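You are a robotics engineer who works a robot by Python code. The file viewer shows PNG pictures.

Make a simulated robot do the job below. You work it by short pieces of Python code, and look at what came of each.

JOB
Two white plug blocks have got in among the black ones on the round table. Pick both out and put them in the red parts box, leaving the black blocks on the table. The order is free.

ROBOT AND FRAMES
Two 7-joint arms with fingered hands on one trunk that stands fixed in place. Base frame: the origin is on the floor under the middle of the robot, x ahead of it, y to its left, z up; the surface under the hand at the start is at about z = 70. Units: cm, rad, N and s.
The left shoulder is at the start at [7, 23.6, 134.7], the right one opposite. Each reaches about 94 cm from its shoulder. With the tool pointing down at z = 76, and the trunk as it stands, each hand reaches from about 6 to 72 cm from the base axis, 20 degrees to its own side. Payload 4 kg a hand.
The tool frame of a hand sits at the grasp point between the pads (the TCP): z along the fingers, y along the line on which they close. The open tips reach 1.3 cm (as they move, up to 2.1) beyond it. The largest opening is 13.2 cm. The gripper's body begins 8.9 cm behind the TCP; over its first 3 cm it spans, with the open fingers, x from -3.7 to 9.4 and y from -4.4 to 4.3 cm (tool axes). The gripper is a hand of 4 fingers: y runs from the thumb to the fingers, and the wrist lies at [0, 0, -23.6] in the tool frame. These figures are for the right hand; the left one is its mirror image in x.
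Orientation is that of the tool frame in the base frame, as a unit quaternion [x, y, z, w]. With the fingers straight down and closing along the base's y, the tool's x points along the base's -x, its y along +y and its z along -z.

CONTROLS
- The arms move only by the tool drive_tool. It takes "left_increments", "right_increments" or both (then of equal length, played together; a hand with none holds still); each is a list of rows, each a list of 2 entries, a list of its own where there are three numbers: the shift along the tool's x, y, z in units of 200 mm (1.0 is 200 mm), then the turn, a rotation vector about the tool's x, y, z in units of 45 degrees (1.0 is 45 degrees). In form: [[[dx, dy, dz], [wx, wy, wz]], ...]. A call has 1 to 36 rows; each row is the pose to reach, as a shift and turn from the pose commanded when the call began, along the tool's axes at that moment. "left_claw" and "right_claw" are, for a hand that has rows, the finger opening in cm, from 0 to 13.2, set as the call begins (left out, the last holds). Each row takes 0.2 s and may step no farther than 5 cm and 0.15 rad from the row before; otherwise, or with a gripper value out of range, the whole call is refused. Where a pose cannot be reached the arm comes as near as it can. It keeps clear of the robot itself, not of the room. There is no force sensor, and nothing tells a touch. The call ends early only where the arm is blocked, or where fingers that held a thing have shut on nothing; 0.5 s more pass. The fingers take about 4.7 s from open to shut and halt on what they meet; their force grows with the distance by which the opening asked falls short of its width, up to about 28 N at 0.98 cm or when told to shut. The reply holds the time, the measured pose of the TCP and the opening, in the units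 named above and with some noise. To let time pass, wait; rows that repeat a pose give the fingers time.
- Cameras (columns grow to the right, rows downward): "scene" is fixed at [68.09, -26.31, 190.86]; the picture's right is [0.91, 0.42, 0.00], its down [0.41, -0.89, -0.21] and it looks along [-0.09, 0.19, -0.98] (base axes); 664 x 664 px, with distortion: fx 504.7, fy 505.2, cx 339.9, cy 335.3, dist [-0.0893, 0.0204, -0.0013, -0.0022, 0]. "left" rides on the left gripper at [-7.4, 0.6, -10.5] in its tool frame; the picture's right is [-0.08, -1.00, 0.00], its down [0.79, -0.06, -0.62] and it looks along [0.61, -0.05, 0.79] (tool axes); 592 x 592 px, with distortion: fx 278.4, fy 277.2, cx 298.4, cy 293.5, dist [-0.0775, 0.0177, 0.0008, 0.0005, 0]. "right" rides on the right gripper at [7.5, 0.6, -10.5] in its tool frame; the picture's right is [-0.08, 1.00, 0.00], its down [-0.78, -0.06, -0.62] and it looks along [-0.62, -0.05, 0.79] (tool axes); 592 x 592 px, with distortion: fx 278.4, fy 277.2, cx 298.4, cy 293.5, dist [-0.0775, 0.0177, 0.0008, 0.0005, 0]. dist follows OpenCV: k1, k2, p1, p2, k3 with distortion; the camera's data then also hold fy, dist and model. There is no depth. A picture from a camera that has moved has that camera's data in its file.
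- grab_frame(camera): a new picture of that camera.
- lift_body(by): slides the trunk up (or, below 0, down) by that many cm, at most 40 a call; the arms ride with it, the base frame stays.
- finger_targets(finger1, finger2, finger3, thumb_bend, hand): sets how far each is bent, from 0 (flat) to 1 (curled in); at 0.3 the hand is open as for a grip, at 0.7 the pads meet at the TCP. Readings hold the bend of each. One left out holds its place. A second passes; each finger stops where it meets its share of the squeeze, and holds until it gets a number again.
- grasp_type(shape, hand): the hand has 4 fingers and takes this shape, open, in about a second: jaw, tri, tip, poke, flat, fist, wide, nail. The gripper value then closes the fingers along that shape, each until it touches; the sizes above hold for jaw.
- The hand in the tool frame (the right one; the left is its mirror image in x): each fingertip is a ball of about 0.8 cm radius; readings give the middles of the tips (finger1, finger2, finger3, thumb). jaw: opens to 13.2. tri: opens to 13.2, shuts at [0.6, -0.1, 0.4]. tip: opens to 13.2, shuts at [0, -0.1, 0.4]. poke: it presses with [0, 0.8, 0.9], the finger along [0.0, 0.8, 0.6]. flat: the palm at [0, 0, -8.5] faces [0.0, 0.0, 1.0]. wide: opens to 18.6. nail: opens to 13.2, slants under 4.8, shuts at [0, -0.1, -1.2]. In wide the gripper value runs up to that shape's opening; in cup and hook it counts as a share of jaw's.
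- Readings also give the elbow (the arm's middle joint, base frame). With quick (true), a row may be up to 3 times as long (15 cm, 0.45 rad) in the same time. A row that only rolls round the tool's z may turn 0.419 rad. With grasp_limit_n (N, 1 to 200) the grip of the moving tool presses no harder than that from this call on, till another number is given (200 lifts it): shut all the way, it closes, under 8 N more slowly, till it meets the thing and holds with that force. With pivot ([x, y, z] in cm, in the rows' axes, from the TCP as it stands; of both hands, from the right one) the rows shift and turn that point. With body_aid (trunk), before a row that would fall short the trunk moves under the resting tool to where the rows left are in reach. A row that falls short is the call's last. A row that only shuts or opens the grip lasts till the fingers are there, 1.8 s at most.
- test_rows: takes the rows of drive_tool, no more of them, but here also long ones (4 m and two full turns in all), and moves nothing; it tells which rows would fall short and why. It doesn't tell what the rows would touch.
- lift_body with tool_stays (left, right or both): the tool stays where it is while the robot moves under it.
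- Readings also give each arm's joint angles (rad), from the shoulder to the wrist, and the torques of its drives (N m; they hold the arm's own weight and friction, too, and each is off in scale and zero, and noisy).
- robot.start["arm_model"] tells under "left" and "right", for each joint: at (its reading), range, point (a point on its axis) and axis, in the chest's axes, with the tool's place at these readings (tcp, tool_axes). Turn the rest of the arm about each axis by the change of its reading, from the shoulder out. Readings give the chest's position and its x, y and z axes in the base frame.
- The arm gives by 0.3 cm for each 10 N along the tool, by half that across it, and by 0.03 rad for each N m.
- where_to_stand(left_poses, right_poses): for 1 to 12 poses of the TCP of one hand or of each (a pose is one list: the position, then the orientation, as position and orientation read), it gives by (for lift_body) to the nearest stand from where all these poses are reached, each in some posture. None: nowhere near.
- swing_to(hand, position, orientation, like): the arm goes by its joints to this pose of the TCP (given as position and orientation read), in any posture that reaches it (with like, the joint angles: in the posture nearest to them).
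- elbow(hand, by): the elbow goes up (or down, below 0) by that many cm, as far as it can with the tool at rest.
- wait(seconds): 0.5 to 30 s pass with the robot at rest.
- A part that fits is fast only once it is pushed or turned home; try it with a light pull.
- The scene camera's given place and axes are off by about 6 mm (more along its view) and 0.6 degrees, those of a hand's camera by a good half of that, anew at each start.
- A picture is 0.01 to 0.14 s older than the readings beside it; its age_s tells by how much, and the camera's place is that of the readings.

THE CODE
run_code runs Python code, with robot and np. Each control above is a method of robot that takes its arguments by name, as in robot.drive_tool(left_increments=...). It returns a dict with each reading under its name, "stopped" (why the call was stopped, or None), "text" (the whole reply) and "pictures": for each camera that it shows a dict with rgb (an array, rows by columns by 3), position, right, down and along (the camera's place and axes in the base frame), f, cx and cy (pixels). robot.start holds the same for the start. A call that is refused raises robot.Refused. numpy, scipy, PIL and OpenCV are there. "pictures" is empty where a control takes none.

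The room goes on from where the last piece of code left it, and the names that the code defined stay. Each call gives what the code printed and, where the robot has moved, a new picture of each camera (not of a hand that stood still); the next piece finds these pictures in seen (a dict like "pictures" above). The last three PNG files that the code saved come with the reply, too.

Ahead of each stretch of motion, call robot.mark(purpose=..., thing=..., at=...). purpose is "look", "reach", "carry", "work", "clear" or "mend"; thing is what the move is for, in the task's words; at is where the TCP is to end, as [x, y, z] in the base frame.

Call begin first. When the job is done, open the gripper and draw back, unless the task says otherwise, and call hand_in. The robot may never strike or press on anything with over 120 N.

Request:
begin()

```text
The code runs in /workdir/runs/start0.
time_s: 0.0
left_position: [54.68, 12.07, 116.54]
left_orientation: [0.0, 1.0, 0.0, 0.0]
left_width: 13.18
left_shape: jaw
left_bend: [0.3, 0.3, 0.3, 0.3]
left_fingertips: [[-2.34, 7.38, 0.46], [0.02, 7.37, 0.54], [2.32, 7.43, 0.47], [-0.03, -7.57, 0.4]]
left_joint angles: [2.077, 0.419, -1.902, 1.651, -1.421, 0.447, -1.953]
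left_joint torques: [21.86, 0.52, 9.33, -1.07, 0.31, -0.15, 0.29]
left_elbow: [36.33, 35.06, 149.78]
right_position: [58.5, -33.13, 117.39]
right_orientation: [0.0, 1.0, 0.001, -0.001]
right_width: 13.18
right_shape: jaw
right_bend: [0.3, 0.3, 0.3, 0.3]
right_fingertips: [[2.32, 7.31, 0.52], [-0.03, 7.4, 0.48], [-2.24, 7.43, 0.51], [0.08, -7.43, 0.4]]
right_joint angles: [-0.782, 2.55, 0.648, 1.536, -1.178, 0.641, 0.771]
right_joint torques: [22.1, 1.29, 8.25, -9.03, -0.14, -0.11, 0.04]
right_elbow: [29.91, -41.35, 154.33]
trunk travel left (down, up): [-82.7, 11.3]
chest position: [0.63, -0.08, 134.71]
chest axes: [[1.0, -0.0002, -0.004], [0.0002, 1.0, 0.0006], [0.004, -0.0006, 1.0]]
at 0 s; pictures: scene, right, left
```

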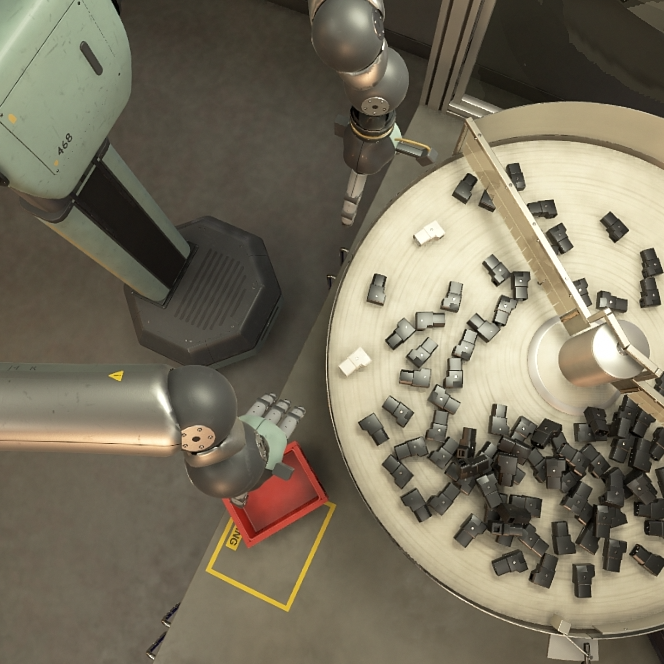

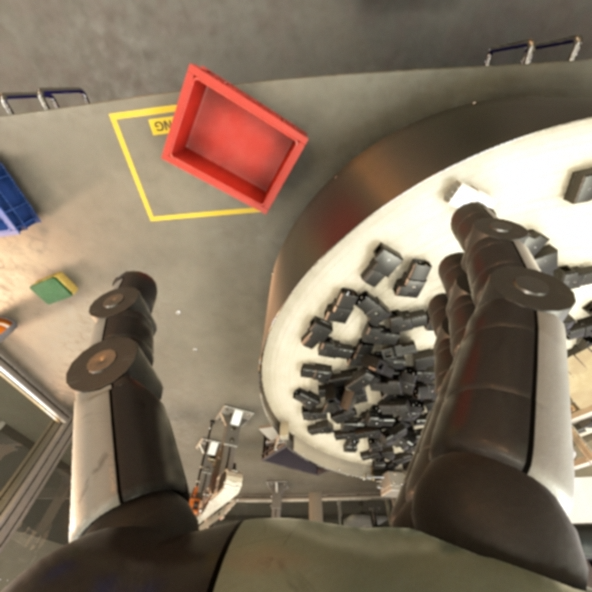

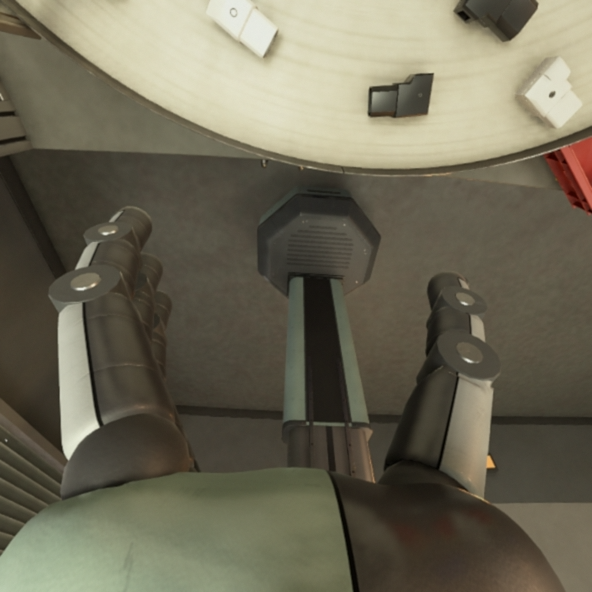

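```python
import time, cv2
from PIL import Image
st=robot.start
print(st.keys())
for k,p in st['pictures'].items():
    print(k,{a:(b if a!='rgb' else b.shape) for a,b in p.items()})
print(st['arm_model'])
r1=robot.grab_frame(camera='scene')
print(r1['text'])
time.sleep(2)
r2=robot.grab_frame(camera='scene')
print(r2['text'])
Image.fromarray(r2['pictures']['scene']['rgb']).resize((1328,1328),Image.LANCZOS).save('s.png')
```

```text
dict_keys(['stopped', 'text', 'time_s', 'left_position', 'left_orientation', 'left_width', 'left_shape', 'left_bend', 'left_fingertips', 'left_joint angles', 'left_joint torques', 'left_elbow', 'right_position', 'right_orientation', 'right_width', 'right_shape', 'right_bend', 'right_fingertips', 'right_joint angles', 'right_joint torques', 'right_elbow', 'trunk travel left (down, up)', 'chest position', 'chest axes', 'pictures', 'arm_model'])
scene {'position': array([ 68.09, -26.31, 190.86]), 'right': array([0.9083, 0.4183, 0.    ]), 'down': array([ 0.4091, -0.8883, -0.209 ]), 'along': array([-0.0874,  0.1898, -0.9779]), 'f': 504.7, 'cx': 339.9, 'cy': 335.3, 'fy': 505.2, 'dist': array([-0.0893,  0.0204, -0.0013, -0.0022,  0.    ]), 'model': 'radial', 'age_s': 0.078, 'rgb': (664, 664, 3)}
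right {'position': array([ 51.24, -32.49, 127.73]), 'right': array([7.78e-02, 9.97e-01, 3.00e-04]), 'down': array([ 0.7855, -0.0614,  0.6158]), 'along': array([ 0.614 , -0.0477, -0.7879]), 'f': 278.4, 'cx': 298.4, 'cy': 293.5, 'fy': 277.2, 'dist': array([-0.0775,  0.0177,  0.0008,  0.0005,  0.    ]), 'model': 'radial', 'age_s': 0.023, 'rgb': (592, 592, 3)}
left {'position': array([ 62.15,  12.83, 126.9 ]), 'right': array([ 0.0785, -0.9969, -0.0018]), 'down': array([-0.7834, -0.0627,  0.6184]), 'along': array([-0.6166, -0.0471, -0.7859]), 'f': 278.4, 'cx': 298.4, 'cy': 293.5, 'fy': 277.2, 'dist': array([-0.0775,  0.0177,  0.0008,  0.0005,  0.    ]), 'model': 'radial', 'age_s': 0.019, 'rgb': (592, 592, 3)}
{'left': {'at': [2.07729, 0.4194, -1.90293, 1.65108, -1.42087, 0.44593, -1.95337], 'range': [[-1.15192, 2.96706], [-0.40143, 2.56563], [-2.56563, 2.56563], [0.03491, 2.51327], [-1.46608, 1.46608], [-2.00713, 2.00713], [-3.00197, 3.00197]], 'point': [[6.46, 16.31, 0.04], [6.46, 23.63, 0.04], [14.77, 27.88, 4.69], [35.7, 35.07, 15.23], [50.35, 11.1, 12.92], [53.54, 12.36, 5.86], [53.58, 12.36, 0.36]], 'axis': [[0.0, -1.0, 0.0006], [-0.4886, 0.0005, 0.8725], [-0.7969, -0.4074, -0.446], [0.346, 0.2974, -0.8899], [-0.8341, -0.3368, -0.4369], [-0.3732, 0.9278, -0.0029], [-0.0068, 0.0004, 1.0]], 'slides': [False, False, False, False, False, False, False], 'tcp': [53.71, 12.35, -17.77], 'tool_axes': [[-1.0, 0.0002, -0.0068], [0.0002, 1.0, -0.0004], [0.0068, -0.0004, -1.0]]}, 'right': {'at': [-0.78278, 2.55062, 0.64682, 1.53554, -1.1788, 0.64106, 0.77178], 'range': [[-1.15192, 2.96706], [-0.40143, 2.56563], [-2.56563, 2.56563], [0.03491, 2.51327], [-1.46608, 1.46608], [-2.00713, 2.00713], [-3.00197, 3.00197]], 'point': [[6.46, -16.15, 0.06], [6.46, -23.47, 0.07], [12.54, -29.27,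 6.23], [29.25, -41.24, 19.6], [54.07, -29.59, 13.06], [57.39, -32.96, 6.8], [57.43, -32.96, 1.3]], 'axis': [[0.0, -1.0, 0.0006], [-0.7118, 0.0004, 0.7024], [0.5833, -0.5568, 0.5914], [-0.1166, 0.6632, 0.7393], [0.5546, -0.5741, 0.6024], [0.7168, 0.6972, 0.0045], [0.007, -0.0007, -1.0]], 'slides': [False, False, False, False, False, False, False], 'tcp': [57.55, -32.97, -16.84], 'tool_axes': [[-1.0, 0.0003, -0.007], [0.0003, 1.0, -0.0007], [0.007, -0.0007, -1.0]]}}
taken
taken
at 0 s; pictures: s.png
```

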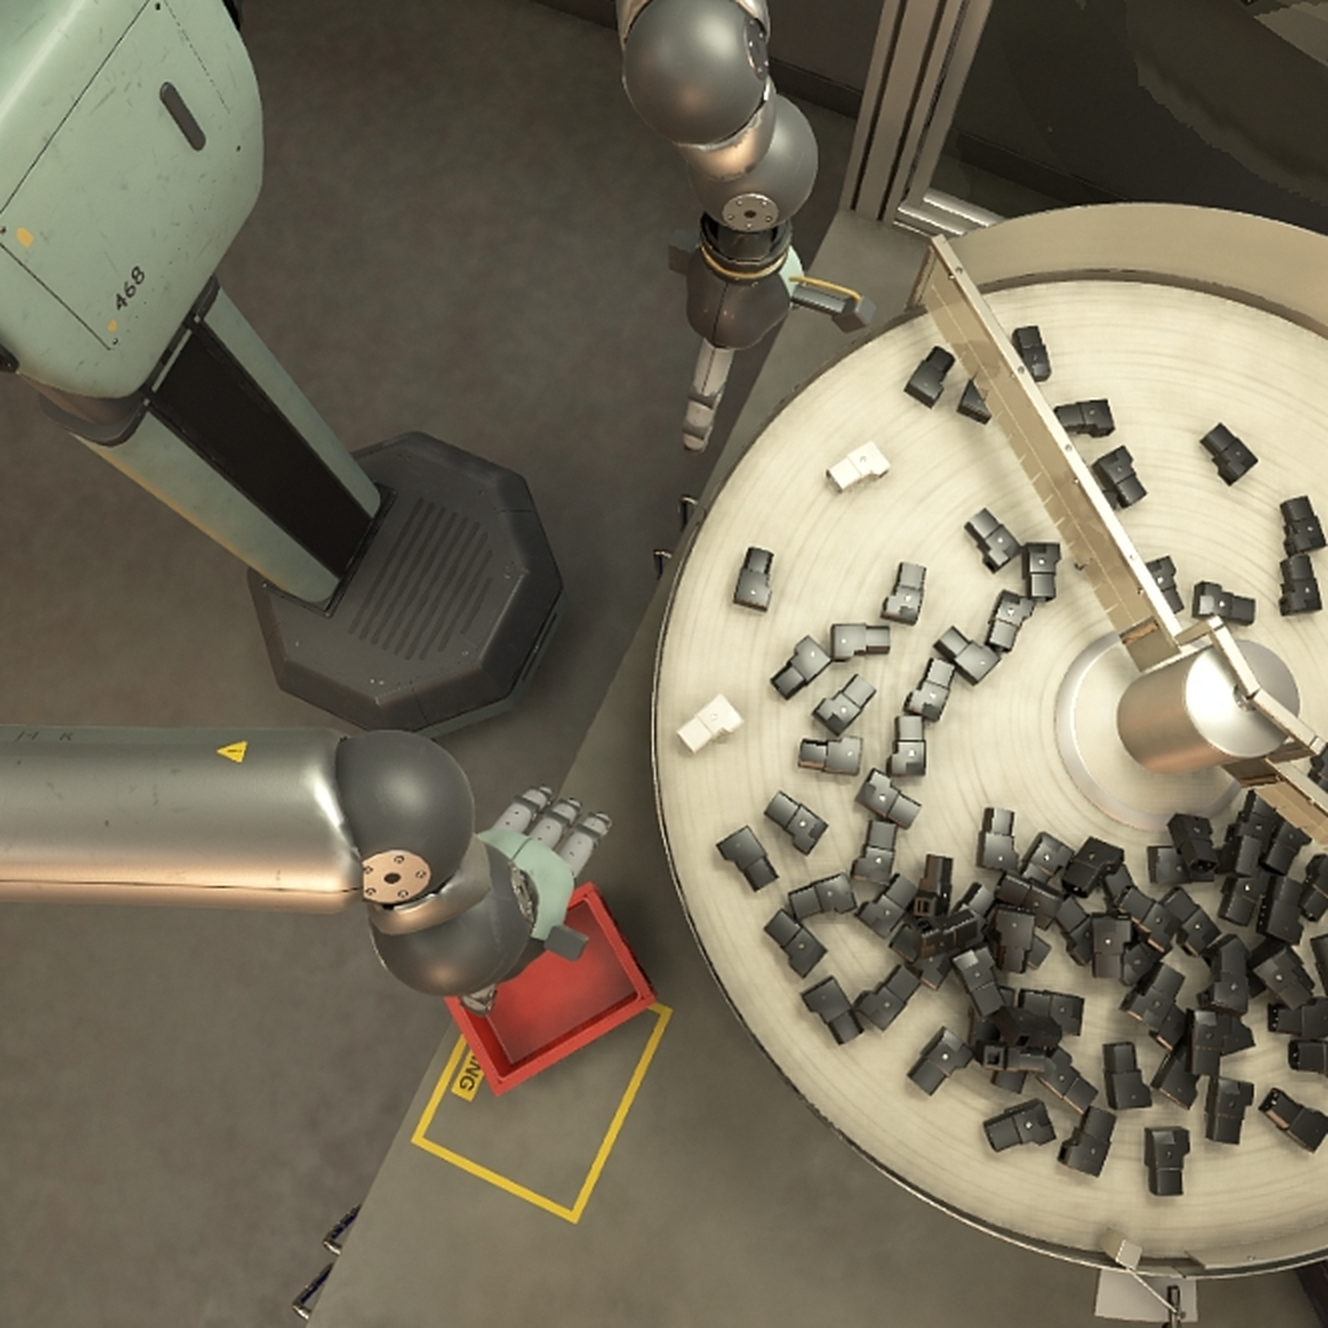

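```python
def K(p): return np.array([[p['f'],0,p['cx']],[0,p['fy'],p['cy']],[0,0,1.]])
def ray(p,u,v):
    n=cv2.undistortPointsIter(np.array([[[u,v]]],float),K(p),np.array(p['dist'],float),None,None,(3,100,1e-9))[0,0]
    d=n[0]*np.array(p['right'])+n[1]*np.array(p['down'])+np.array(p['along'])
    return np.array(p['position'],float),d/np.linalg.norm(d)
def atz(p,u,v,z):
    o,d=ray(p,u,v); return o+d*(z-o[2])/d[2]
def proj(p,P):
    P=np.atleast_2d(np.array(P,float))-np.array(p['position'])
    R=np.array([p['right'],p['down'],p['along']])
    q=P@R.T
    uv,_=cv2.projectPoints(q,np.zeros(3),np.zeros(3),K(p),np.array(p['dist'],float))
    return uv[:,0]
def tri(obs):
    A=np.zeros((3,3));b=np.zeros(3);rs=[]
    for p,u,v in obs:
        o,d=ray(p,u,v);M=np.eye(3)-np.outer(d,d);A+=M;b+=M@o;rs.append((o,M))
    X=np.linalg.solve(A,b)
    return X,[float(np.linalg.norm(M@(X-o))) for o,M in rs]
def crop(p,u,v,r,s,name=None,grid=10,gamma=1.0):
    im=p['rgb'] if isinstance(p,dict) else p
    u0,v0=int(u-r),int(v-r)
    pad=cv2.copyMakeBorder(im,200,200,200,200,cv2.BORDER_CONSTANT)
    c=pad[v0+200:v0+200+2*r,u0+200:u0+200+2*r]
    c=cv2.resize(c,None,fx=s,fy=s,interpolation=cv2.INTER_CUBIC)
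    if gamma!=1: c=(255*(c/255.)**gamma).astype(np.uint8)
    c=np.ascontiguousarray(c)
    if grid:
        for x in range((u0//grid+1)*grid,u0+2*r,grid):
            X=int((x-u0+.5)*s); cv2.line(c,(X,0),(X,8),(0,0,255),1); cv2.putText(c,str(x),(X-12,20),0,.4,(0,0,255),1)
        for y in range((v0//grid+1)*grid,v0+2*r,grid):
            Y=int((y-v0+.5)*s); cv2.line(c,(0,Y),(8,Y),(0,0,255),1); cv2.putText(c,str(y),(10,Y+4),0,.4,(0,0,255),1)
    if name: Image.fromarray(c).save(name)
    return c
def avgframe(cam,n=6):
    fs=[robot.grab_frame(camera=cam)['pictures'][cam] for _ in range(n)]
    p=dict(fs[-1]); p['rgb']=np.mean([f['rgb'] for f in fs],0).round().astype(np.uint8)
    for k in ('position','right','down','along'): p[k]=np.mean([f[k] for f in fs],0)
    return p
S0=avgframe('scene');L0=avgframe('left');R0=avgframe('right')
a=np.hstack([crop(S0,429,233,30,10,gamma=2),crop(S0,354,362,30,10,gamma=2)])
b=np.hstack([crop(L0,243,30,50,6,gamma=2),crop(L0,551,93,50,6,gamma=2)])
Image.fromarray(np.vstack([a,b])).save('a.png')
Image.fromarray(np.hstack([crop(S0,275,495,70,5),crop(R0,235,140,87,4)[:696,:696].repeat(1,0).tolist() and cv2.copyMakeBorder(crop(R0,235,140,87,4,grid=20),0,4,0,4,0)])).save('b.png')
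```

```text
at 0 s; pictures: a.png, b.png
```

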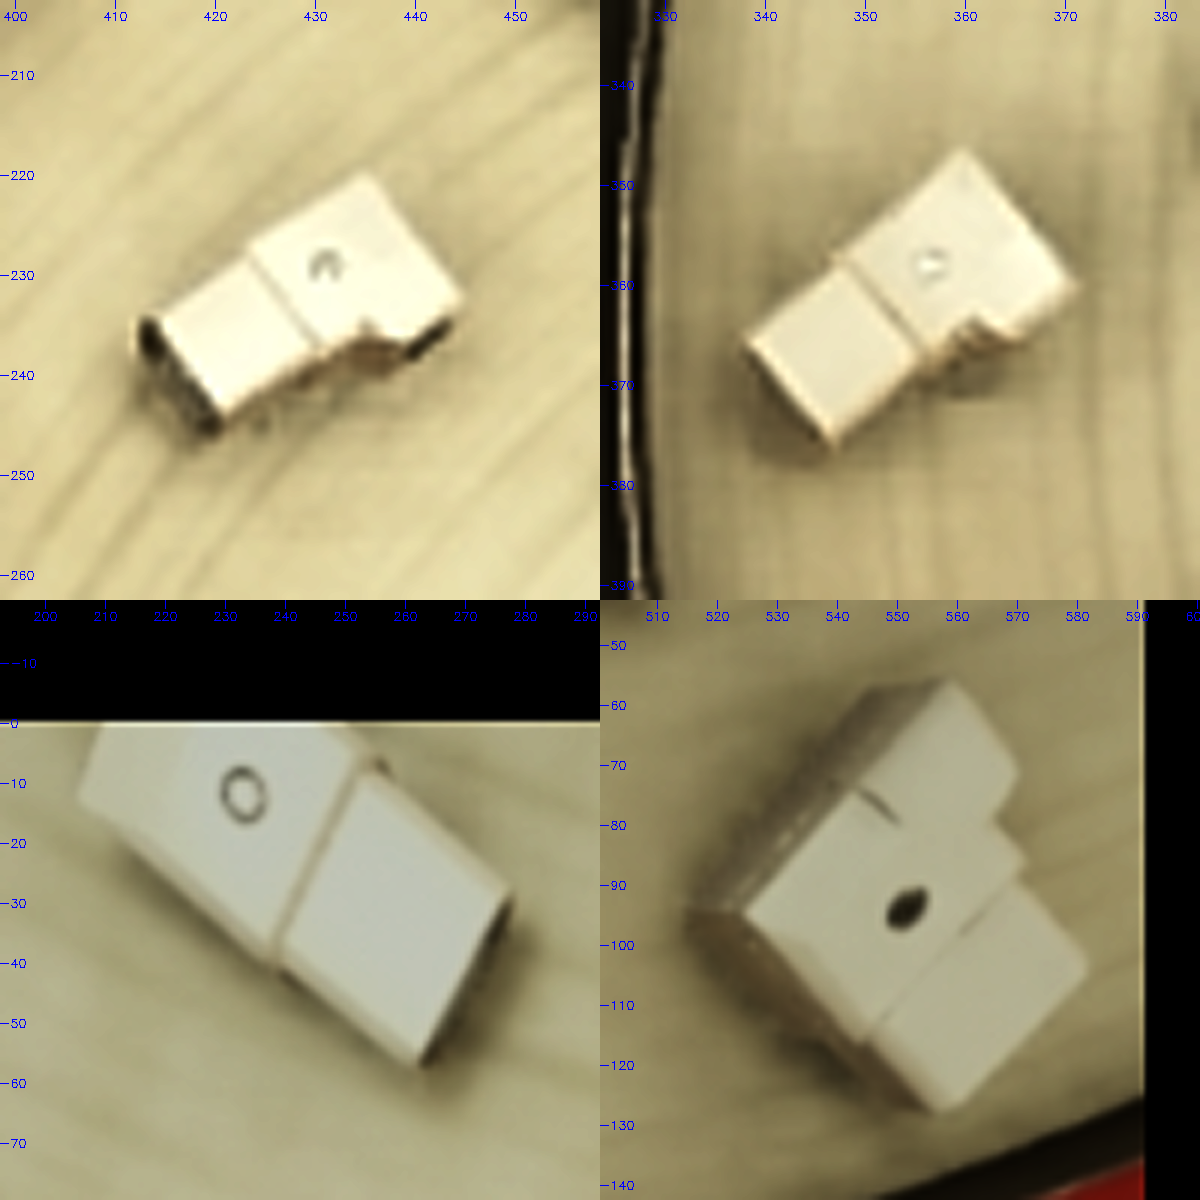

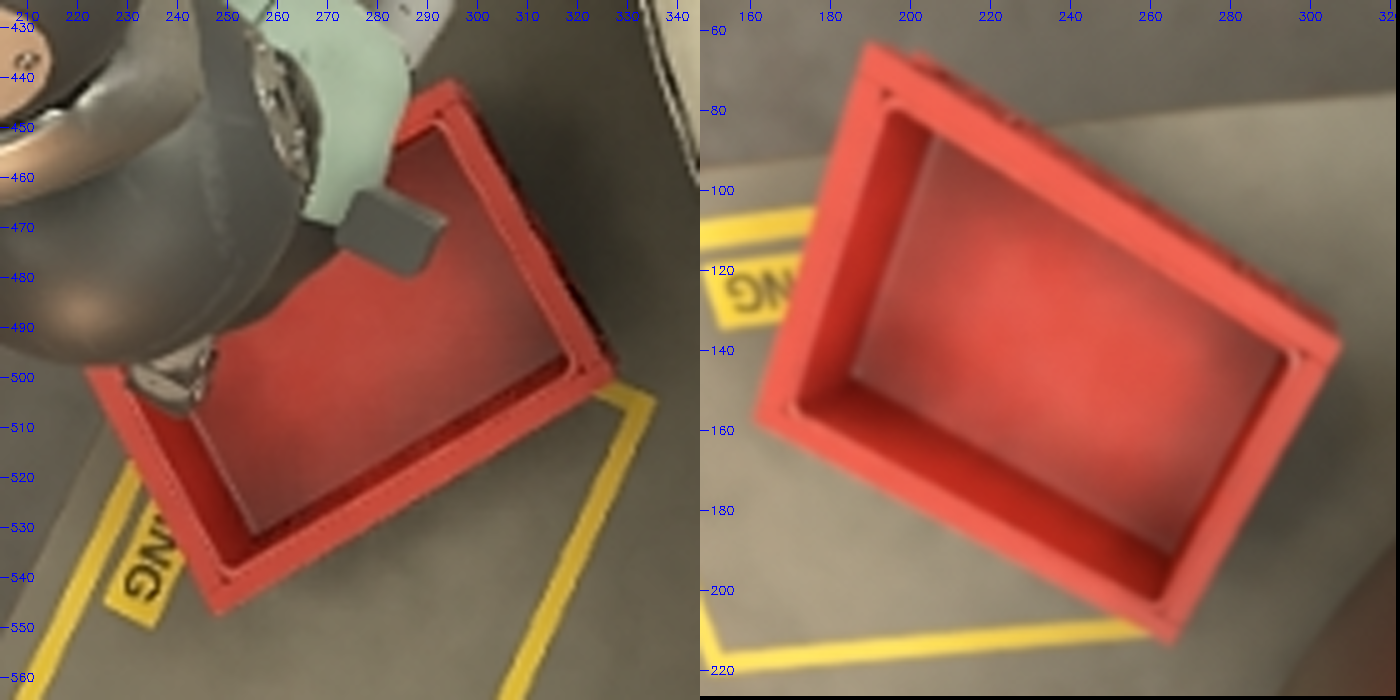

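```python
np.set_printoptions(precision=2,suppress=True)
print('A hole',tri([(S0,431,229),(L0,233,12)]))
print('A end1',tri([(S0,414,234),(L0,262,57)]))
print('A end2',tri([(S0,421,244),(L0,277.5,28.5)]))
print('A backcorner',tri([(S0,435,219.5),(L0,205.5,12)]))
print('B hole',tri([(S0,356.6,357.8),(L0,551.5,94)]))
print('B back1',tri([(S0,359.8,346),(L0,524.5,94.5)]))
print('B back2',tri([(S0,371.5,360),(L0,558.5,56)]))
print('B end1',tri([(S0,338,365.5),(L0,557,128.5)]))
print('B end2',tri([(S0,346.7,376),(L0,582.5,103.5)]))
print('box',tri([(S0,295,440.5),(R0,308,138.5)]))
print('box',tri([(S0,328,500),(R0,265,214)]))
print('box',tri([(S0,248,547.5),(R0,161,158)]))
print('boxfloor',tri([(S0,256,531.5),(R0,185,146.5)]))
print('yellow',tri([(S0,335.5,504.5),(R0,150,221)]))
print('yellow',tri([(S0,288,610),(R0,150,221)]))
print('yellow',tri([(S0,206,570.5),(R0,109,114)]))
Image.fromarray(L0['rgb']).resize((1184,1184),Image.LANCZOS).save('a.png')
Image.fromarray(R0['rgb']).resize((1184,1184),Image.LANCZOS).save('b.png')
```

```text
A hole (array([66.85, 18.39, 98.44]), [0.43687059233688513, 0.4368705923368929])
A end1 (array([64.2 , 16.05, 98.55]), [0.389479834860153, 0.38947983486016735])
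A end2 (array([66.21, 14.99, 97.76]), [0.43920312549481416, 0.439203125494805])
A backcorner (array([66.77, 20.55, 98.42]), [0.5047773818694659, 0.504777381869454])
B hole (array([ 64.13, -10.64,  96.44]), [0.2180447500992862, 0.21804475009931812])
B back1 (array([63.78, -8.26, 96.2 ]), [0.1779775827119977, 0.17797758271198852])
B back2 (array([66.85, -9.8 , 96.04]), [0.24418161401403687, 0.2441816140140705])
B end1 (array([ 61.51, -13.38,  95.99]), [0.2239151250946365, 0.22391512509464034])
B end2 (array([ 63.81, -14.52,  95.98]), [0.25833614632172236, 0.25833614632173946])
box (array([ 58.82, -30.78,  74.66]), [0.6797322418620476, 0.6797322418620488])
box (array([ 70.78, -39.36,  77.92]), [0.8877505234981015, 0.8877505234980984])
box (array([ 59.26, -54.64,  80.28]), [0.7357606437644595, 0.7357606437644559])
boxfloor (array([ 58.86, -52.5 ,  74.04]), [0.8489060802376838, 0.8489060802376895])
yellow (array([ 65.02, -39.77, 108.24]), [7.854096419796545, 7.854096419796532])
yellow (array([ 72.49, -64.96,  72.78]), [0.9336612283392526, 0.9336612283392551])
yellow (array([ 52.46, -64.49,  73.79]), [0.6601494357480026, 0.6601494357479889])
at 0 s; pictures: a.png, b.png
```

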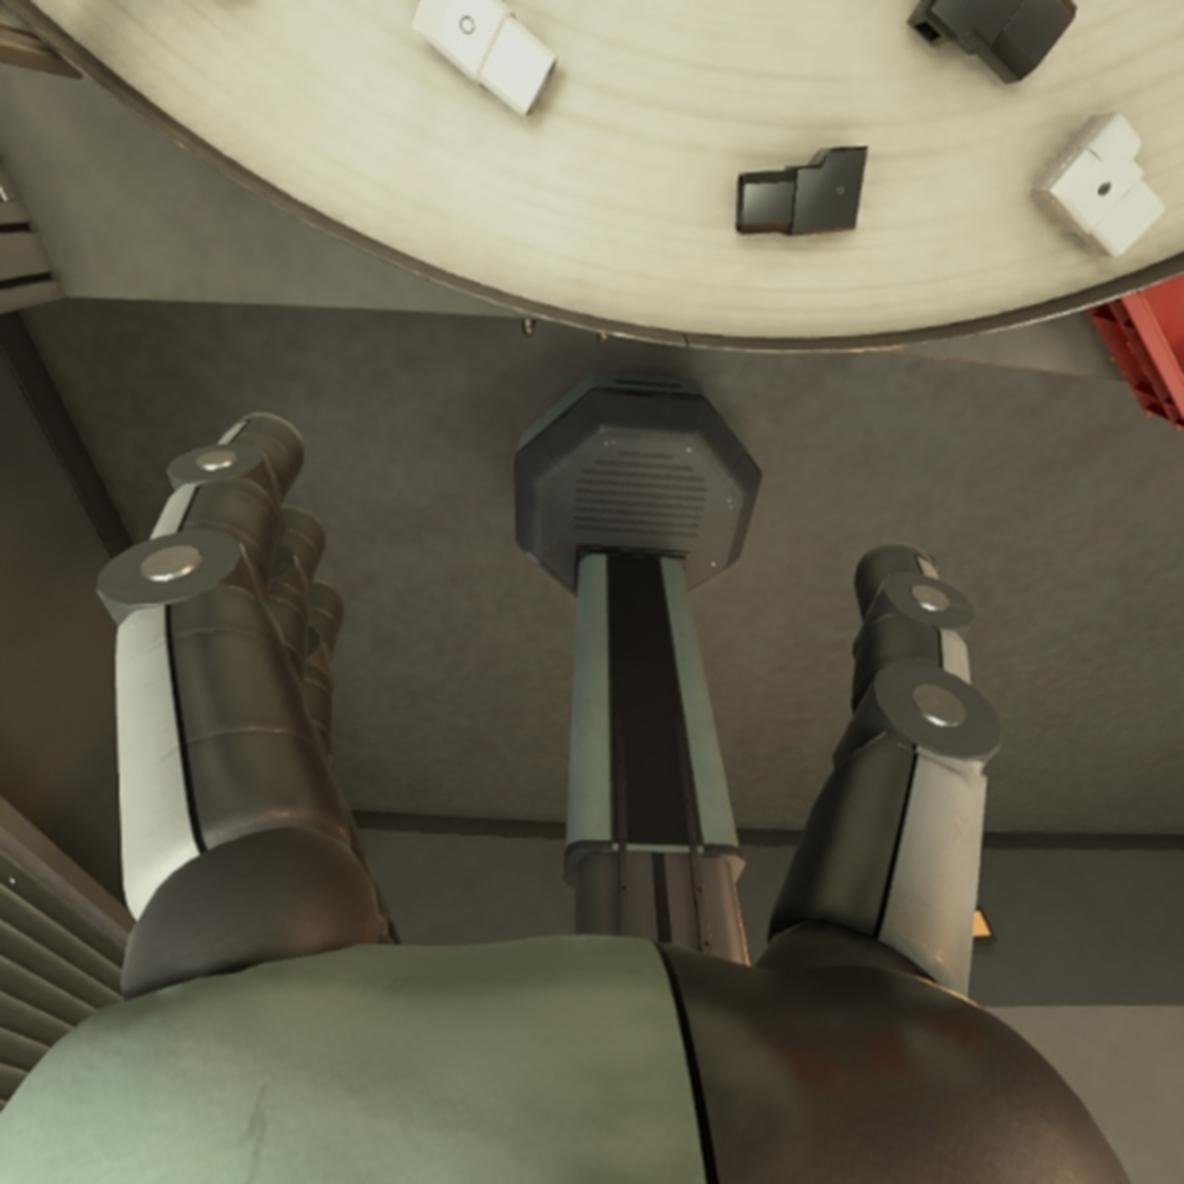

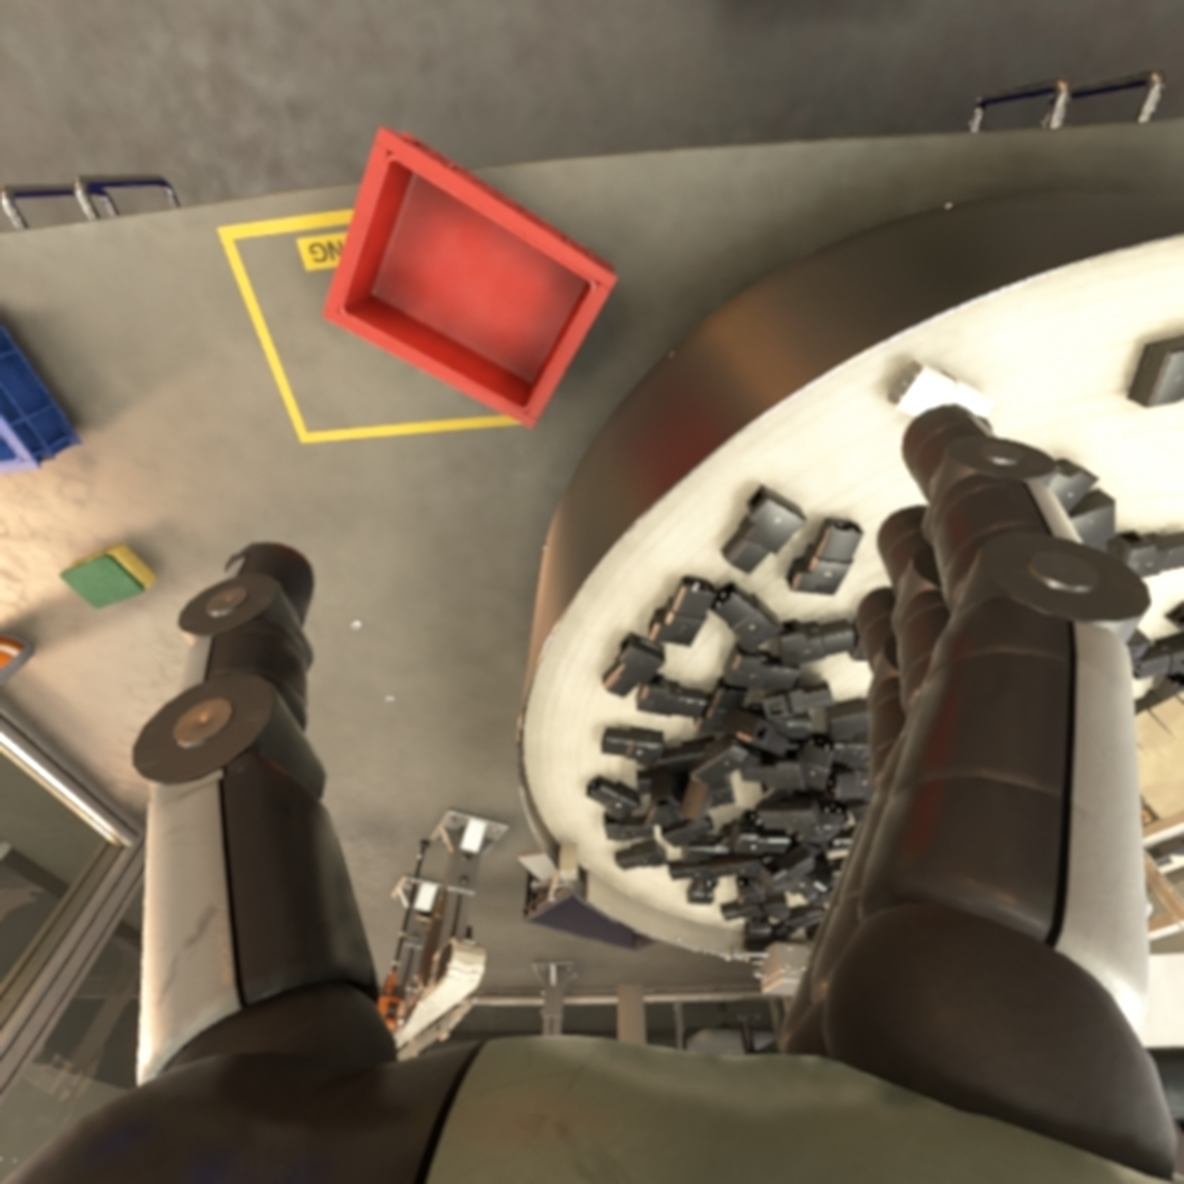

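```python
Image.fromarray(np.hstack([crop(S0,390,430,45,8,gamma=.7),crop(R0,395,280,45,8,gamma=.8)])).save('a.png')
Image.fromarray(np.vstack([np.hstack([crop(S0,378,290,30,10,gamma=.7),crop(L0,400,95,50,6,gamma=.7)]),np.hstack([crop(R0,470,195,30,10,gamma=2),crop(R0,570,185,30,10,gamma=.8)])])).save('b.png')
from scipy.spatial.transform import Rotation as Rot
im=S0['rgb'].copy()
cs=[]
for h,(u,v) in (('left',(370,180)),('right',(270,440))):
    c=crop(S0,u,v,80,5,grid=20)
    Rm=Rot.from_quat(st[h+'_orientation']).as_matrix()
    P=np.array(st[h+'_position'])+np.array(st[h+'_fingertips'])@Rm.T
    P=np.vstack([P,st['pictures'][h]['position']])
    for x,y in proj(S0,P):
        print(h,x,y)
        cv2.circle(c,(int((x-(u-80)+.5)*5),int((y-(v-80)+.5)*5)),4,(0,255,0),-1)
    cs.append(c)
Image.fromarray(np.hstack(cs)).save('c.png')
```

```text
left 394.5012574481347 156.97153605689516
left 381.41194880943976 151.93487302553092
left 368.952588514912 146.24803479162378
left 344.4624829809865 226.99383059825493
left 417.4088391998047 166.4399521257194
right 267.18511704209453 404.84654097247096
right 281.875535256796 411.0849606897544
right 295.6597140132767 417.34018633205545
right 235.4714399619261 506.06486698943297
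right 195.61418034346184 430.32132484794363
at 0 s; pictures: a.png, b.png, c.png
```

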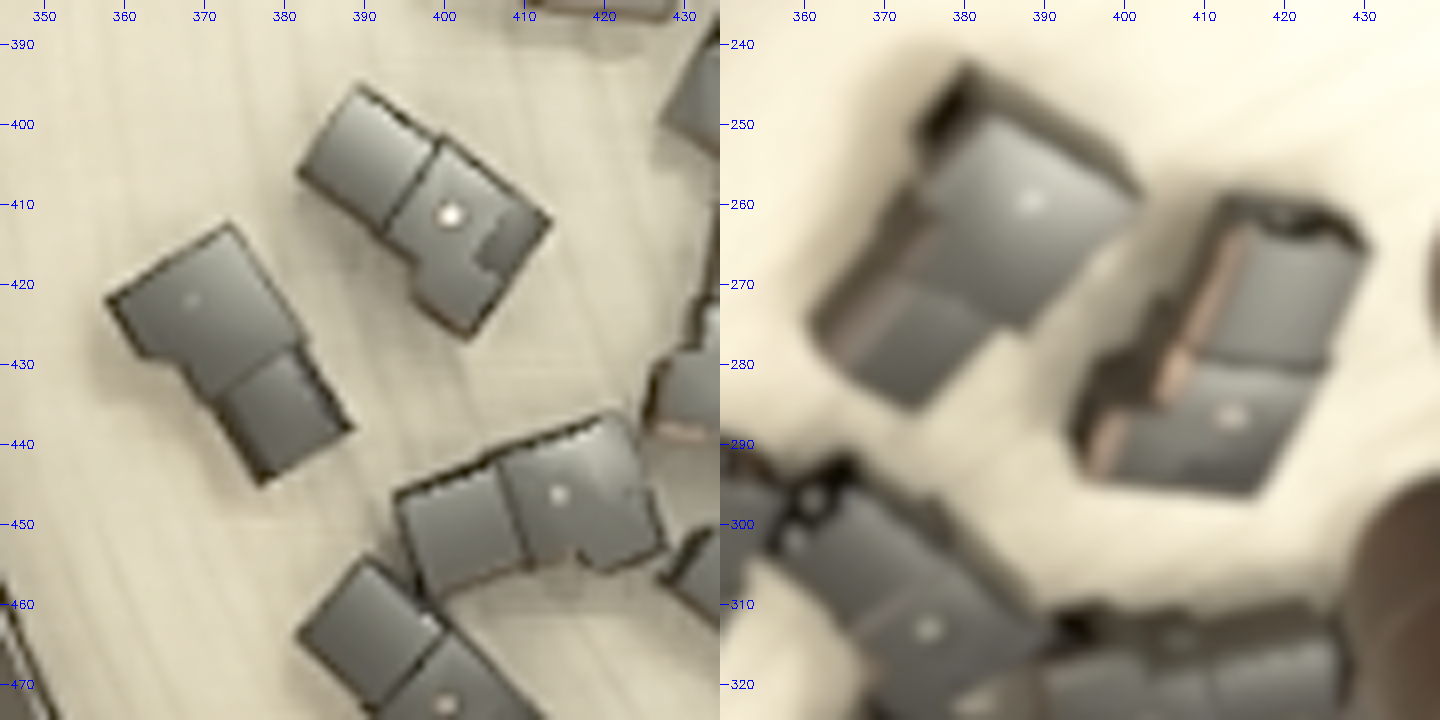

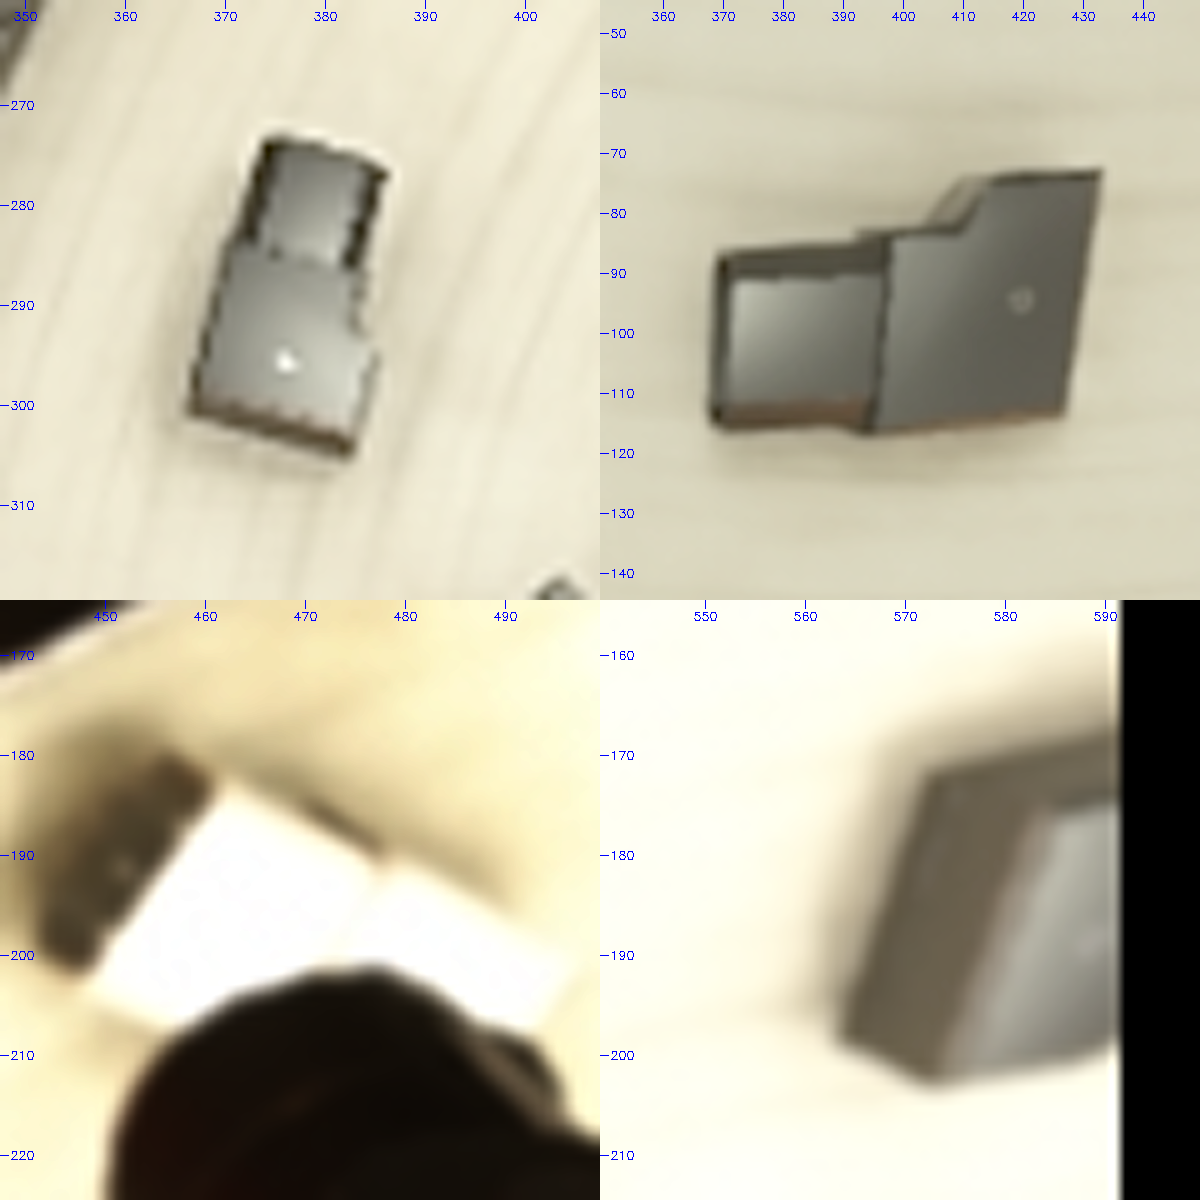

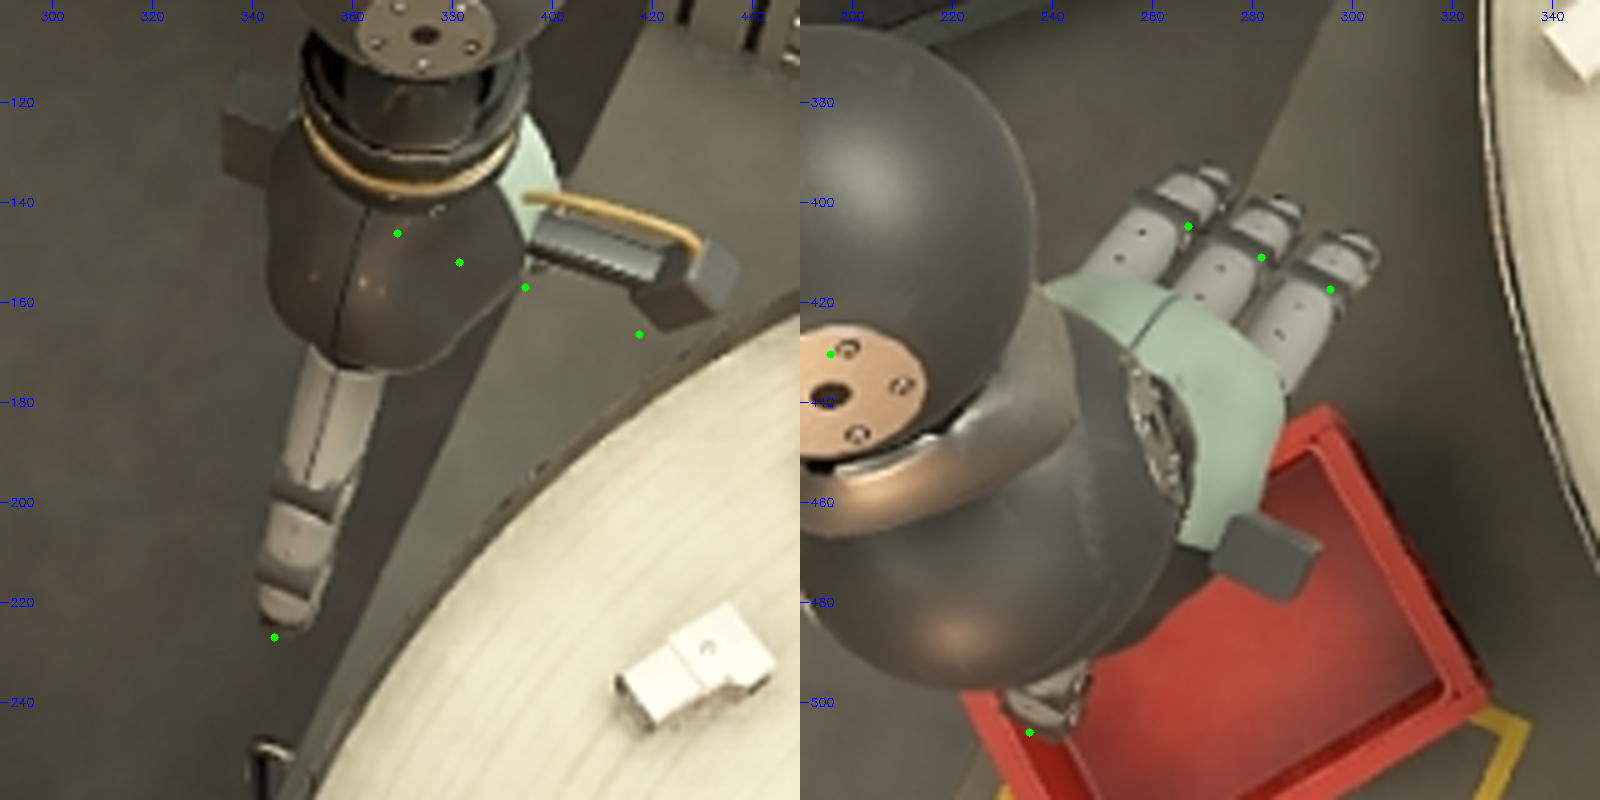

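```python
from scipy.optimize import least_squares
S0['cam']='scene';L0['cam']='left';R0['cam']='right'
CAMS=['scene','left','right']
def corr(p,c):
    R=np.array([p['right'],p['down'],p['along']]).T
    U,_,Vt=np.linalg.svd(R);R=U@Vt
    R2=R@Rot.from_rotvec(c[3:]).as_matrix()
    q=dict(p);q['position']=np.array(p['position'])+R@c[:3]
    q['right'],q['down'],q['along']=R2.T
    return q
PTS={ # name: (group, obs)
'Ahole':('top',[(S0,431,229),(L0,233,12)]),
'Aback':('top',[(S0,435,219.5),(L0,205.5,12)]),
'Bhole':('top',[(S0,356.6,357.8),(L0,551.5,94)]),
'Bback1':('top',[(S0,359.8,346),(L0,524.5,94.5),(R0,497,201)]),
'Bback2':('top',[(S0,371.5,360),(L0,558.5,56)]),
'Bend1':(None,[(S0,338,365.5),(L0,557,128.5),(R0,461.5,182.5)]),
'Bend2':(None,[(S0,346.7,376),(L0,582.5,103.5),(R0,447.5,203.5)]),
'k1':('top',[(S0,376,295.7),(L0,419.6,94.4),(R0,588.5,188.5)]),
'k2':('top',[(S0,368.5,422),(R0,388.4,259.5)]),
'k3':('top',[(S0,400.8,411.4),(R0,413.4,286.5)]),
'k4':('top',[(S0,400.2,472.5),(R0,375.5,313)]),
'box1':('rim',[(S0,295,440.5),(R0,308,138.5)]),
'box2':('rim',[(S0,328,500),(R0,265,214)]),
'box3':('rim',[(S0,248,547.5),(R0,161,158)]),
'box4':('rim',[(R0,189.5,63)]),
'boxfloor':(None,[(S0,256,531.5),(R0,185,146.5)]),
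'y1':('bench',[(S0,288,611),(R0,150,221)]),
'y2':('bench',[(S0,205.5,570.5),(R0,109,114)]),
}
def tipsW(r,h):
    return np.array(r[h+'_position'])+np.array(r[h+'_fingertips'])@Rot.from_quat(r[h+'_orientation']).as_matrix().T
FIX=[(S0,tipsW(st,'left')[3],347.3,220,1.5),(S0,tipsW(st,'right')[0],270.5,398,2),(S0,tipsW(st,'right')[1],285,404.3,2),(S0,tipsW(st,'right')[2],300,411.5,2)]
def BA(PTS,FIX,verbose=True):
    names=list(PTS);groups=sorted({g for g,_ in PTS.values() if g})
    g0={'top':96,'rim':77,'bench':70}
    X0=[tri(o)[0] if len(o)>1 else atz(*o[0],g0.get(g,95)) for g,o in PTS.values()]
    x0=np.r_[np.zeros(18),[g0.get(g,95) for g in groups],np.ravel(X0)]
    sig=np.r_[.4,.4,.8,[np.radians(.5)]*3,[.25]*3,[np.radians(.3)]*3,[.25]*3,[np.radians(.3)]*3]
    def f(x):
        C=dict(zip(CAMS,x[:18].reshape(3,6)));G=dict(zip(groups,x[18:]));X=x[18+len(groups):].reshape(-1,3)
        r=list(x[:18]/sig);cache={}
        def cp(p):
            if id(p) not in cache: cache[id(p)]=corr(p,C[p['cam']])
            return cache[id(p)]
        for P,(g,o) in zip(X,PTS.values()):
            for p,u,v in o: r+=list((proj(cp(p),P)[0]-[u,v])/.7)
            if g: r.append((P[2]-G[g])/.1)
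        for p,P,u,v,s in FIX: r+=list((proj(cp(p),P)[0]-[u,v])/s)
        r.append((G['bench']-70)/1.)
        return np.array(r)
    s=least_squares(f,x0,x_scale='jac')
    x=s.x;cov=np.linalg.inv(s.jac.T@s.jac);sd=np.sqrt(np.diag(cov))
    C=dict(zip(CAMS,x[:18].reshape(3,6)));G=dict(zip(groups,x[18:]));X=dict(zip(names,x[18+len(groups):].reshape(-1,3)))
    if verbose:
        print('chi2',2*s.cost,'dof',len(s.fun)-len(x),'max',abs(s.fun).max())
        for k in C: print(k,C[k][:3],np.degrees(C[k][3:]))
        print(G,sd[18:18+len(groups)])
        for (k,P),e in zip(X.items(),sd[18+len(groups):].reshape(-1,3)): print(k,P,e)
    return C,G,X
C,G,X=BA(PTS,FIX)
```

```text
chi2 797.4016558389645 dof 45 max 17.57009335541982
scene [ 1.02 -0.42  0.88] [-0.85 -1.08  0.05]
left [ 0.51  0.13 -0.16] [0.03 0.45 0.2 ]
right [-0.94 -0.28 -0.09] [0.12 0.62 0.91]
{'bench': np.float64(68.50510390915328), 'rim': np.float64(76.82777056347571), 'top': np.float64(96.14973707552765)} [0.67 0.6  0.31]
Ahole [66.87 17.88 96.16] [0.18 0.26 0.32]
Aback [66.74 20.13 96.15] [0.19 0.28 0.32]
Bhole [ 64.07 -11.89  96.21] [0.16 0.17 0.31]
Bback1 [63.74 -9.64 95.87] [0.15 0.15 0.31]
Bback2 [ 66.76 -10.88  96.1 ] [0.16 0.17 0.31]
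Bend1 [ 61.38 -14.75  95.69] [0.15 0.15 0.32]
Bend2 [ 63.73 -15.88  95.75] [0.15 0.15 0.32]
k1 [62.58  0.81 96.24] [0.16 0.17 0.31]
k2 [ 70.94 -22.19  96.05] [0.19 0.16 0.32]
k3 [ 75.72 -17.97  96.08] [0.2  0.17 0.32]
k4 [ 79.82 -25.22  96.47] [0.23 0.18 0.31]
box1 [ 58.3  -31.5   76.82] [0.22 0.22 0.6 ]
box2 [ 70.5  -40.24  76.84] [0.27 0.27 0.6 ]
box3 [ 58.84 -56.57  76.82] [0.25 0.39 0.6 ]
box4 [ 46.46 -47.93  76.83] [0.26 0.33 0.6 ]
boxfloor [ 58.43 -54.57  69.44] [0.27 0.46 1.09]
y1 [ 72.74 -67.61  68.51] [0.33 0.48 0.67]
y2 [ 51.49 -67.57  68.48] [0.3  0.48 0.67]
at 0 s; pictures: none, as the robot has not moved
```

```python
def resid(PTS,FIX,C,X):
    for k,(g,o) in PTS.items():
        print(k,[(p['cam'],(proj(corr(p,C[p['cam']]),X[k])[0]-[u,v]).round(1).tolist()) for p,u,v in o])
    for p,P,u,v,s in FIX: print('fix',proj(corr(p,C[p['cam']]),P)[0]-[u,v])
resid(PTS,FIX,C,X)
for p in (S0,L0,R0): print({a:b for a,b in p.items() if a!='rgb'})
```

```text
Ahole [('scene', [0.5, 0.3]), ('left', [-0.1, 0.2])]
Aback [('scene', [0.2, 0.1]), ('left', [0.0, 0.1])]
Bhole [('scene', [0.1, 0.6]), ('left', [-0.3, -0.0])]
Bback1 [('scene', [0.2, 1.3]), ('left', [0.9, 0.2]), ('right', [1.8, -0.2])]
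Bback2 [('scene', [0.4, -0.4]), ('left', [0.2, 0.2])]
Bend1 [('scene', [-0.7, 1.1]), ('left', [-0.4, 0.1]), ('right', [0.5, 0.5])]
Bend2 [('scene', [-0.6, 1.2]), ('left', [-0.2, -0.3]), ('right', [0.6, -0.1])]
k1 [('scene', [1.0, 0.1]), ('left', [0.1, -0.4]), ('right', [-0.2, -1.3])]
k2 [('scene', [-1.2, 2.3]), ('right', [1.9, 0.3])]
k3 [('scene', [-0.4, 2.8]), ('right', [2.2, -0.3])]
k4 [('scene', [4.8, -12.3]), ('right', [-11.2, -0.1])]
box1 [('scene', [-0.2, -0.1]), ('right', [0.0, 0.2])]
box2 [('scene', [-0.1, 1.4]), ('right', [1.1, -0.6])]
box3 [('scene', [-1.2, 0.2]), ('right', [0.7, 0.5])]
box4 [('right', [0.0, 0.0])]
boxfloor [('scene', [-0.6, 0.4]), ('right', [0.6, 0.1])]
y1 [('scene', [-0.8, 0.7]), ('right', [1.1, -0.0])]
y2 [('scene', [-0.7, -0.9]), ('right', [-0.3, 0.8])]
fix [0.13 0.72]
fix [-1.36  2.91]
fix [-1.1   2.92]
fix [-2.24  2.05]
{'position': array([ 68.09, -26.31, 190.86]), 'right': array([0.91, 0.42, 0.  ]), 'down': array([ 0.41, -0.89, -0.21]), 'along': array([-0.09,  0.19, -0.98]), 'f': 504.7, 'cx': 339.9, 'cy': 335.3, 'fy': 505.2, 'dist': array([-0.09,  0.02, -0.  , -0.  ,  0.  ]), 'model': 'radial', 'age_s': 0.078, 'cam': 'scene'}
{'position': array([ 62.15,  12.83, 126.9 ]), 'right': array([ 0.08, -1.  , -0.  ]), 'down': array([-0.78, -0.06,  0.62]), 'along': array([-0.62, -0.05, -0.79]), 'f': 278.4, 'cx': 298.4, 'cy': 293.5, 'fy': 277.2, 'dist': array([-0.08,  0.02,  0.  ,  0.  ,  0.  ]), 'model': 'radial', 'age_s': 0.019, 'cam': 'left'}
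{'position': array([ 51.24, -32.49, 127.73]), 'right': array([0.08, 1.  , 0.  ]), 'down': array([ 0.79, -0.06,  0.62]), 'along': array([ 0.61, -0.05, -0.79]), 'f': 278.4, 'cx': 298.4, 'cy': 293.5, 'fy': 277.2, 'dist': array([-0.08,  0.02,  0.  ,  0.  ,  0.  ]), 'model': 'radial', 'age_s': 0.023, 'cam': 'right'}
at 0 s; pictures: none, as the robot has not moved
```

```python
del PTS['k4']
C,G,X=BA(PTS,FIX)
resid(PTS,FIX,C,X)
Sc,Lc,Rc=[corr(p,C[p['cam']]) for p in (S0,L0,R0)]
def ortho(p,z,x0,x1,y0,y1,s):
    # picture: up=+x, left=+y
    xs=np.arange(x1,x0,-1/s);ys=np.arange(y1,y0,-1/s)
    Y,Xg=np.meshgrid(ys,xs)
    uv=proj(p,np.c_[Xg.ravel(),Y.ravel(),np.full(Xg.size,z)]).reshape(*Xg.shape,2).astype(np.float32)
    im=cv2.remap(p['rgb'],uv[...,0],uv[...,1],cv2.INTER_CUBIC)
    g=5 if s<30 else 1
    for x in range(int(np.ceil(x0/g))*g,int(x1),g):
        v=int((x1-x)*s);cv2.line(im,(0,v),(10,v),(0,0,255),1);cv2.putText(im,str(x),(12,v+4),0,.4,(0,0,255),1)
    for y in range(int(np.ceil(y0/g))*g,int(y1),g):
        u=int((y1-y)*s);cv2.line(im,(u,0),(u,10),(0,0,255),1);cv2.putText(im,str(y),(u-10,22),0,.4,(0,0,255),1)
    return im
Image.fromarray(ortho(Sc,G['top'],45,115,-55,50,12)).save('a.png')
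crop(S0,500,200,110,5,'b.png',grid=20)
```

```text
chi2 20.80881748055866 dof 43 max 1.2024790954045999
scene [ 0.    0.19 -0.19] [-0.55 -0.39  0.25]
left [ 0.13  0.06 -0.28] [0.12 0.18 0.17]
right [ 0.05 -0.18  0.3 ] [ 0.09  0.03 -0.23]
{'bench': np.float64(69.90298431838164), 'rim': np.float64(77.42769234267696), 'top': np.float64(95.39716625651333)} [0.66 0.6  0.31]
Ahole [67.17 18.55 95.4 ] [0.19 0.27 0.33]
Aback [67.04 20.86 95.39] [0.19 0.29 0.33]
Bhole [ 64.21 -11.92  95.46] [0.16 0.17 0.32]
Bback1 [63.86 -9.46 95.28] [0.16 0.16 0.31]
Bback2 [ 66.96 -10.89  95.35] [0.16 0.17 0.32]
Bend1 [ 61.46 -14.56  95.28] [0.15 0.15 0.32]
Bend2 [ 63.82 -15.68  95.36] [0.16 0.15 0.32]
k1 [62.67  1.07 95.48] [0.16 0.18 0.32]
k2 [ 71.21 -21.93  95.4 ] [0.19 0.17 0.32]
k3 [ 76.   -17.69  95.41] [0.21 0.17 0.32]
box1 [ 58.52 -31.54  77.42] [0.22 0.22 0.61]
box2 [ 70.69 -40.2   77.44] [0.27 0.27 0.6 ]
box3 [ 59.22 -56.47  77.43] [0.25 0.39 0.6 ]
box4 [ 46.99 -47.88  77.43] [0.26 0.33 0.61]
boxfloor [ 58.76 -54.26  71.01] [0.27 0.45 1.04]
y1 [ 72.96 -67.24  69.91] [0.33 0.47 0.66]
y2 [ 52.01 -67.19  69.89] [0.29 0.48 0.66]
Ahole [('scene', [0.0, 0.2]), ('left', [-0.1, 0.0])]
Aback [('scene', [-0.3, -0.2]), ('left', [0.0, -0.1])]
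Bhole [('scene', [-0.1, 0.6]), ('left', [-0.3, -0.1])]
Bback1 [('scene', [0.2, 0.3]), ('left', [0.4, 0.2]), ('right', [0.7, 0.1])]
Bback2 [('scene', [0.2, -0.4]), ('left', [0.2, 0.1])]
Bend1 [('scene', [-0.3, -0.4]), ('left', [-0.0, 0.0]), ('right', [-0.2, 0.3])]
Bend2 [('scene', [-0.2, -0.5]), ('left', [0.1, -0.2]), ('right', [-0.2, -0.1])]
k1 [('scene', [0.4, -0.1]), ('left', [-0.2, 0.1]), ('right', [-0.4, -0.3])]
k2 [('scene', [0.1, -0.2]), ('right', [-0.1, -0.0])]
k3 [('scene', [0.2, 0.3]), ('right', [0.1, -0.2])]
box1 [('scene', [-0.4, -0.3]), ('right', [-0.1, 0.3])]
box2 [('scene', [0.0, 0.4]), ('right', [0.3, -0.2])]
box3 [('scene', [0.1, 0.0]), ('right', [-0.0, -0.1])]
box4 [('right', [-0.0, -0.0])]
boxfloor [('scene', [-0.3, 0.2]), ('right', [0.2, 0.1])]
y1 [('scene', [-0.0, 0.3]), ('right', [0.3, -0.2])]
y2 [('scene', [0.2, -0.4]), ('right', [-0.4, 0.1])]
fix [0.07 0.94]
fix [0.7  0.66]
fix [0.85 0.51]
fix [-0.4  -0.52]
at 0 s; pictures: a.png, b.png
```

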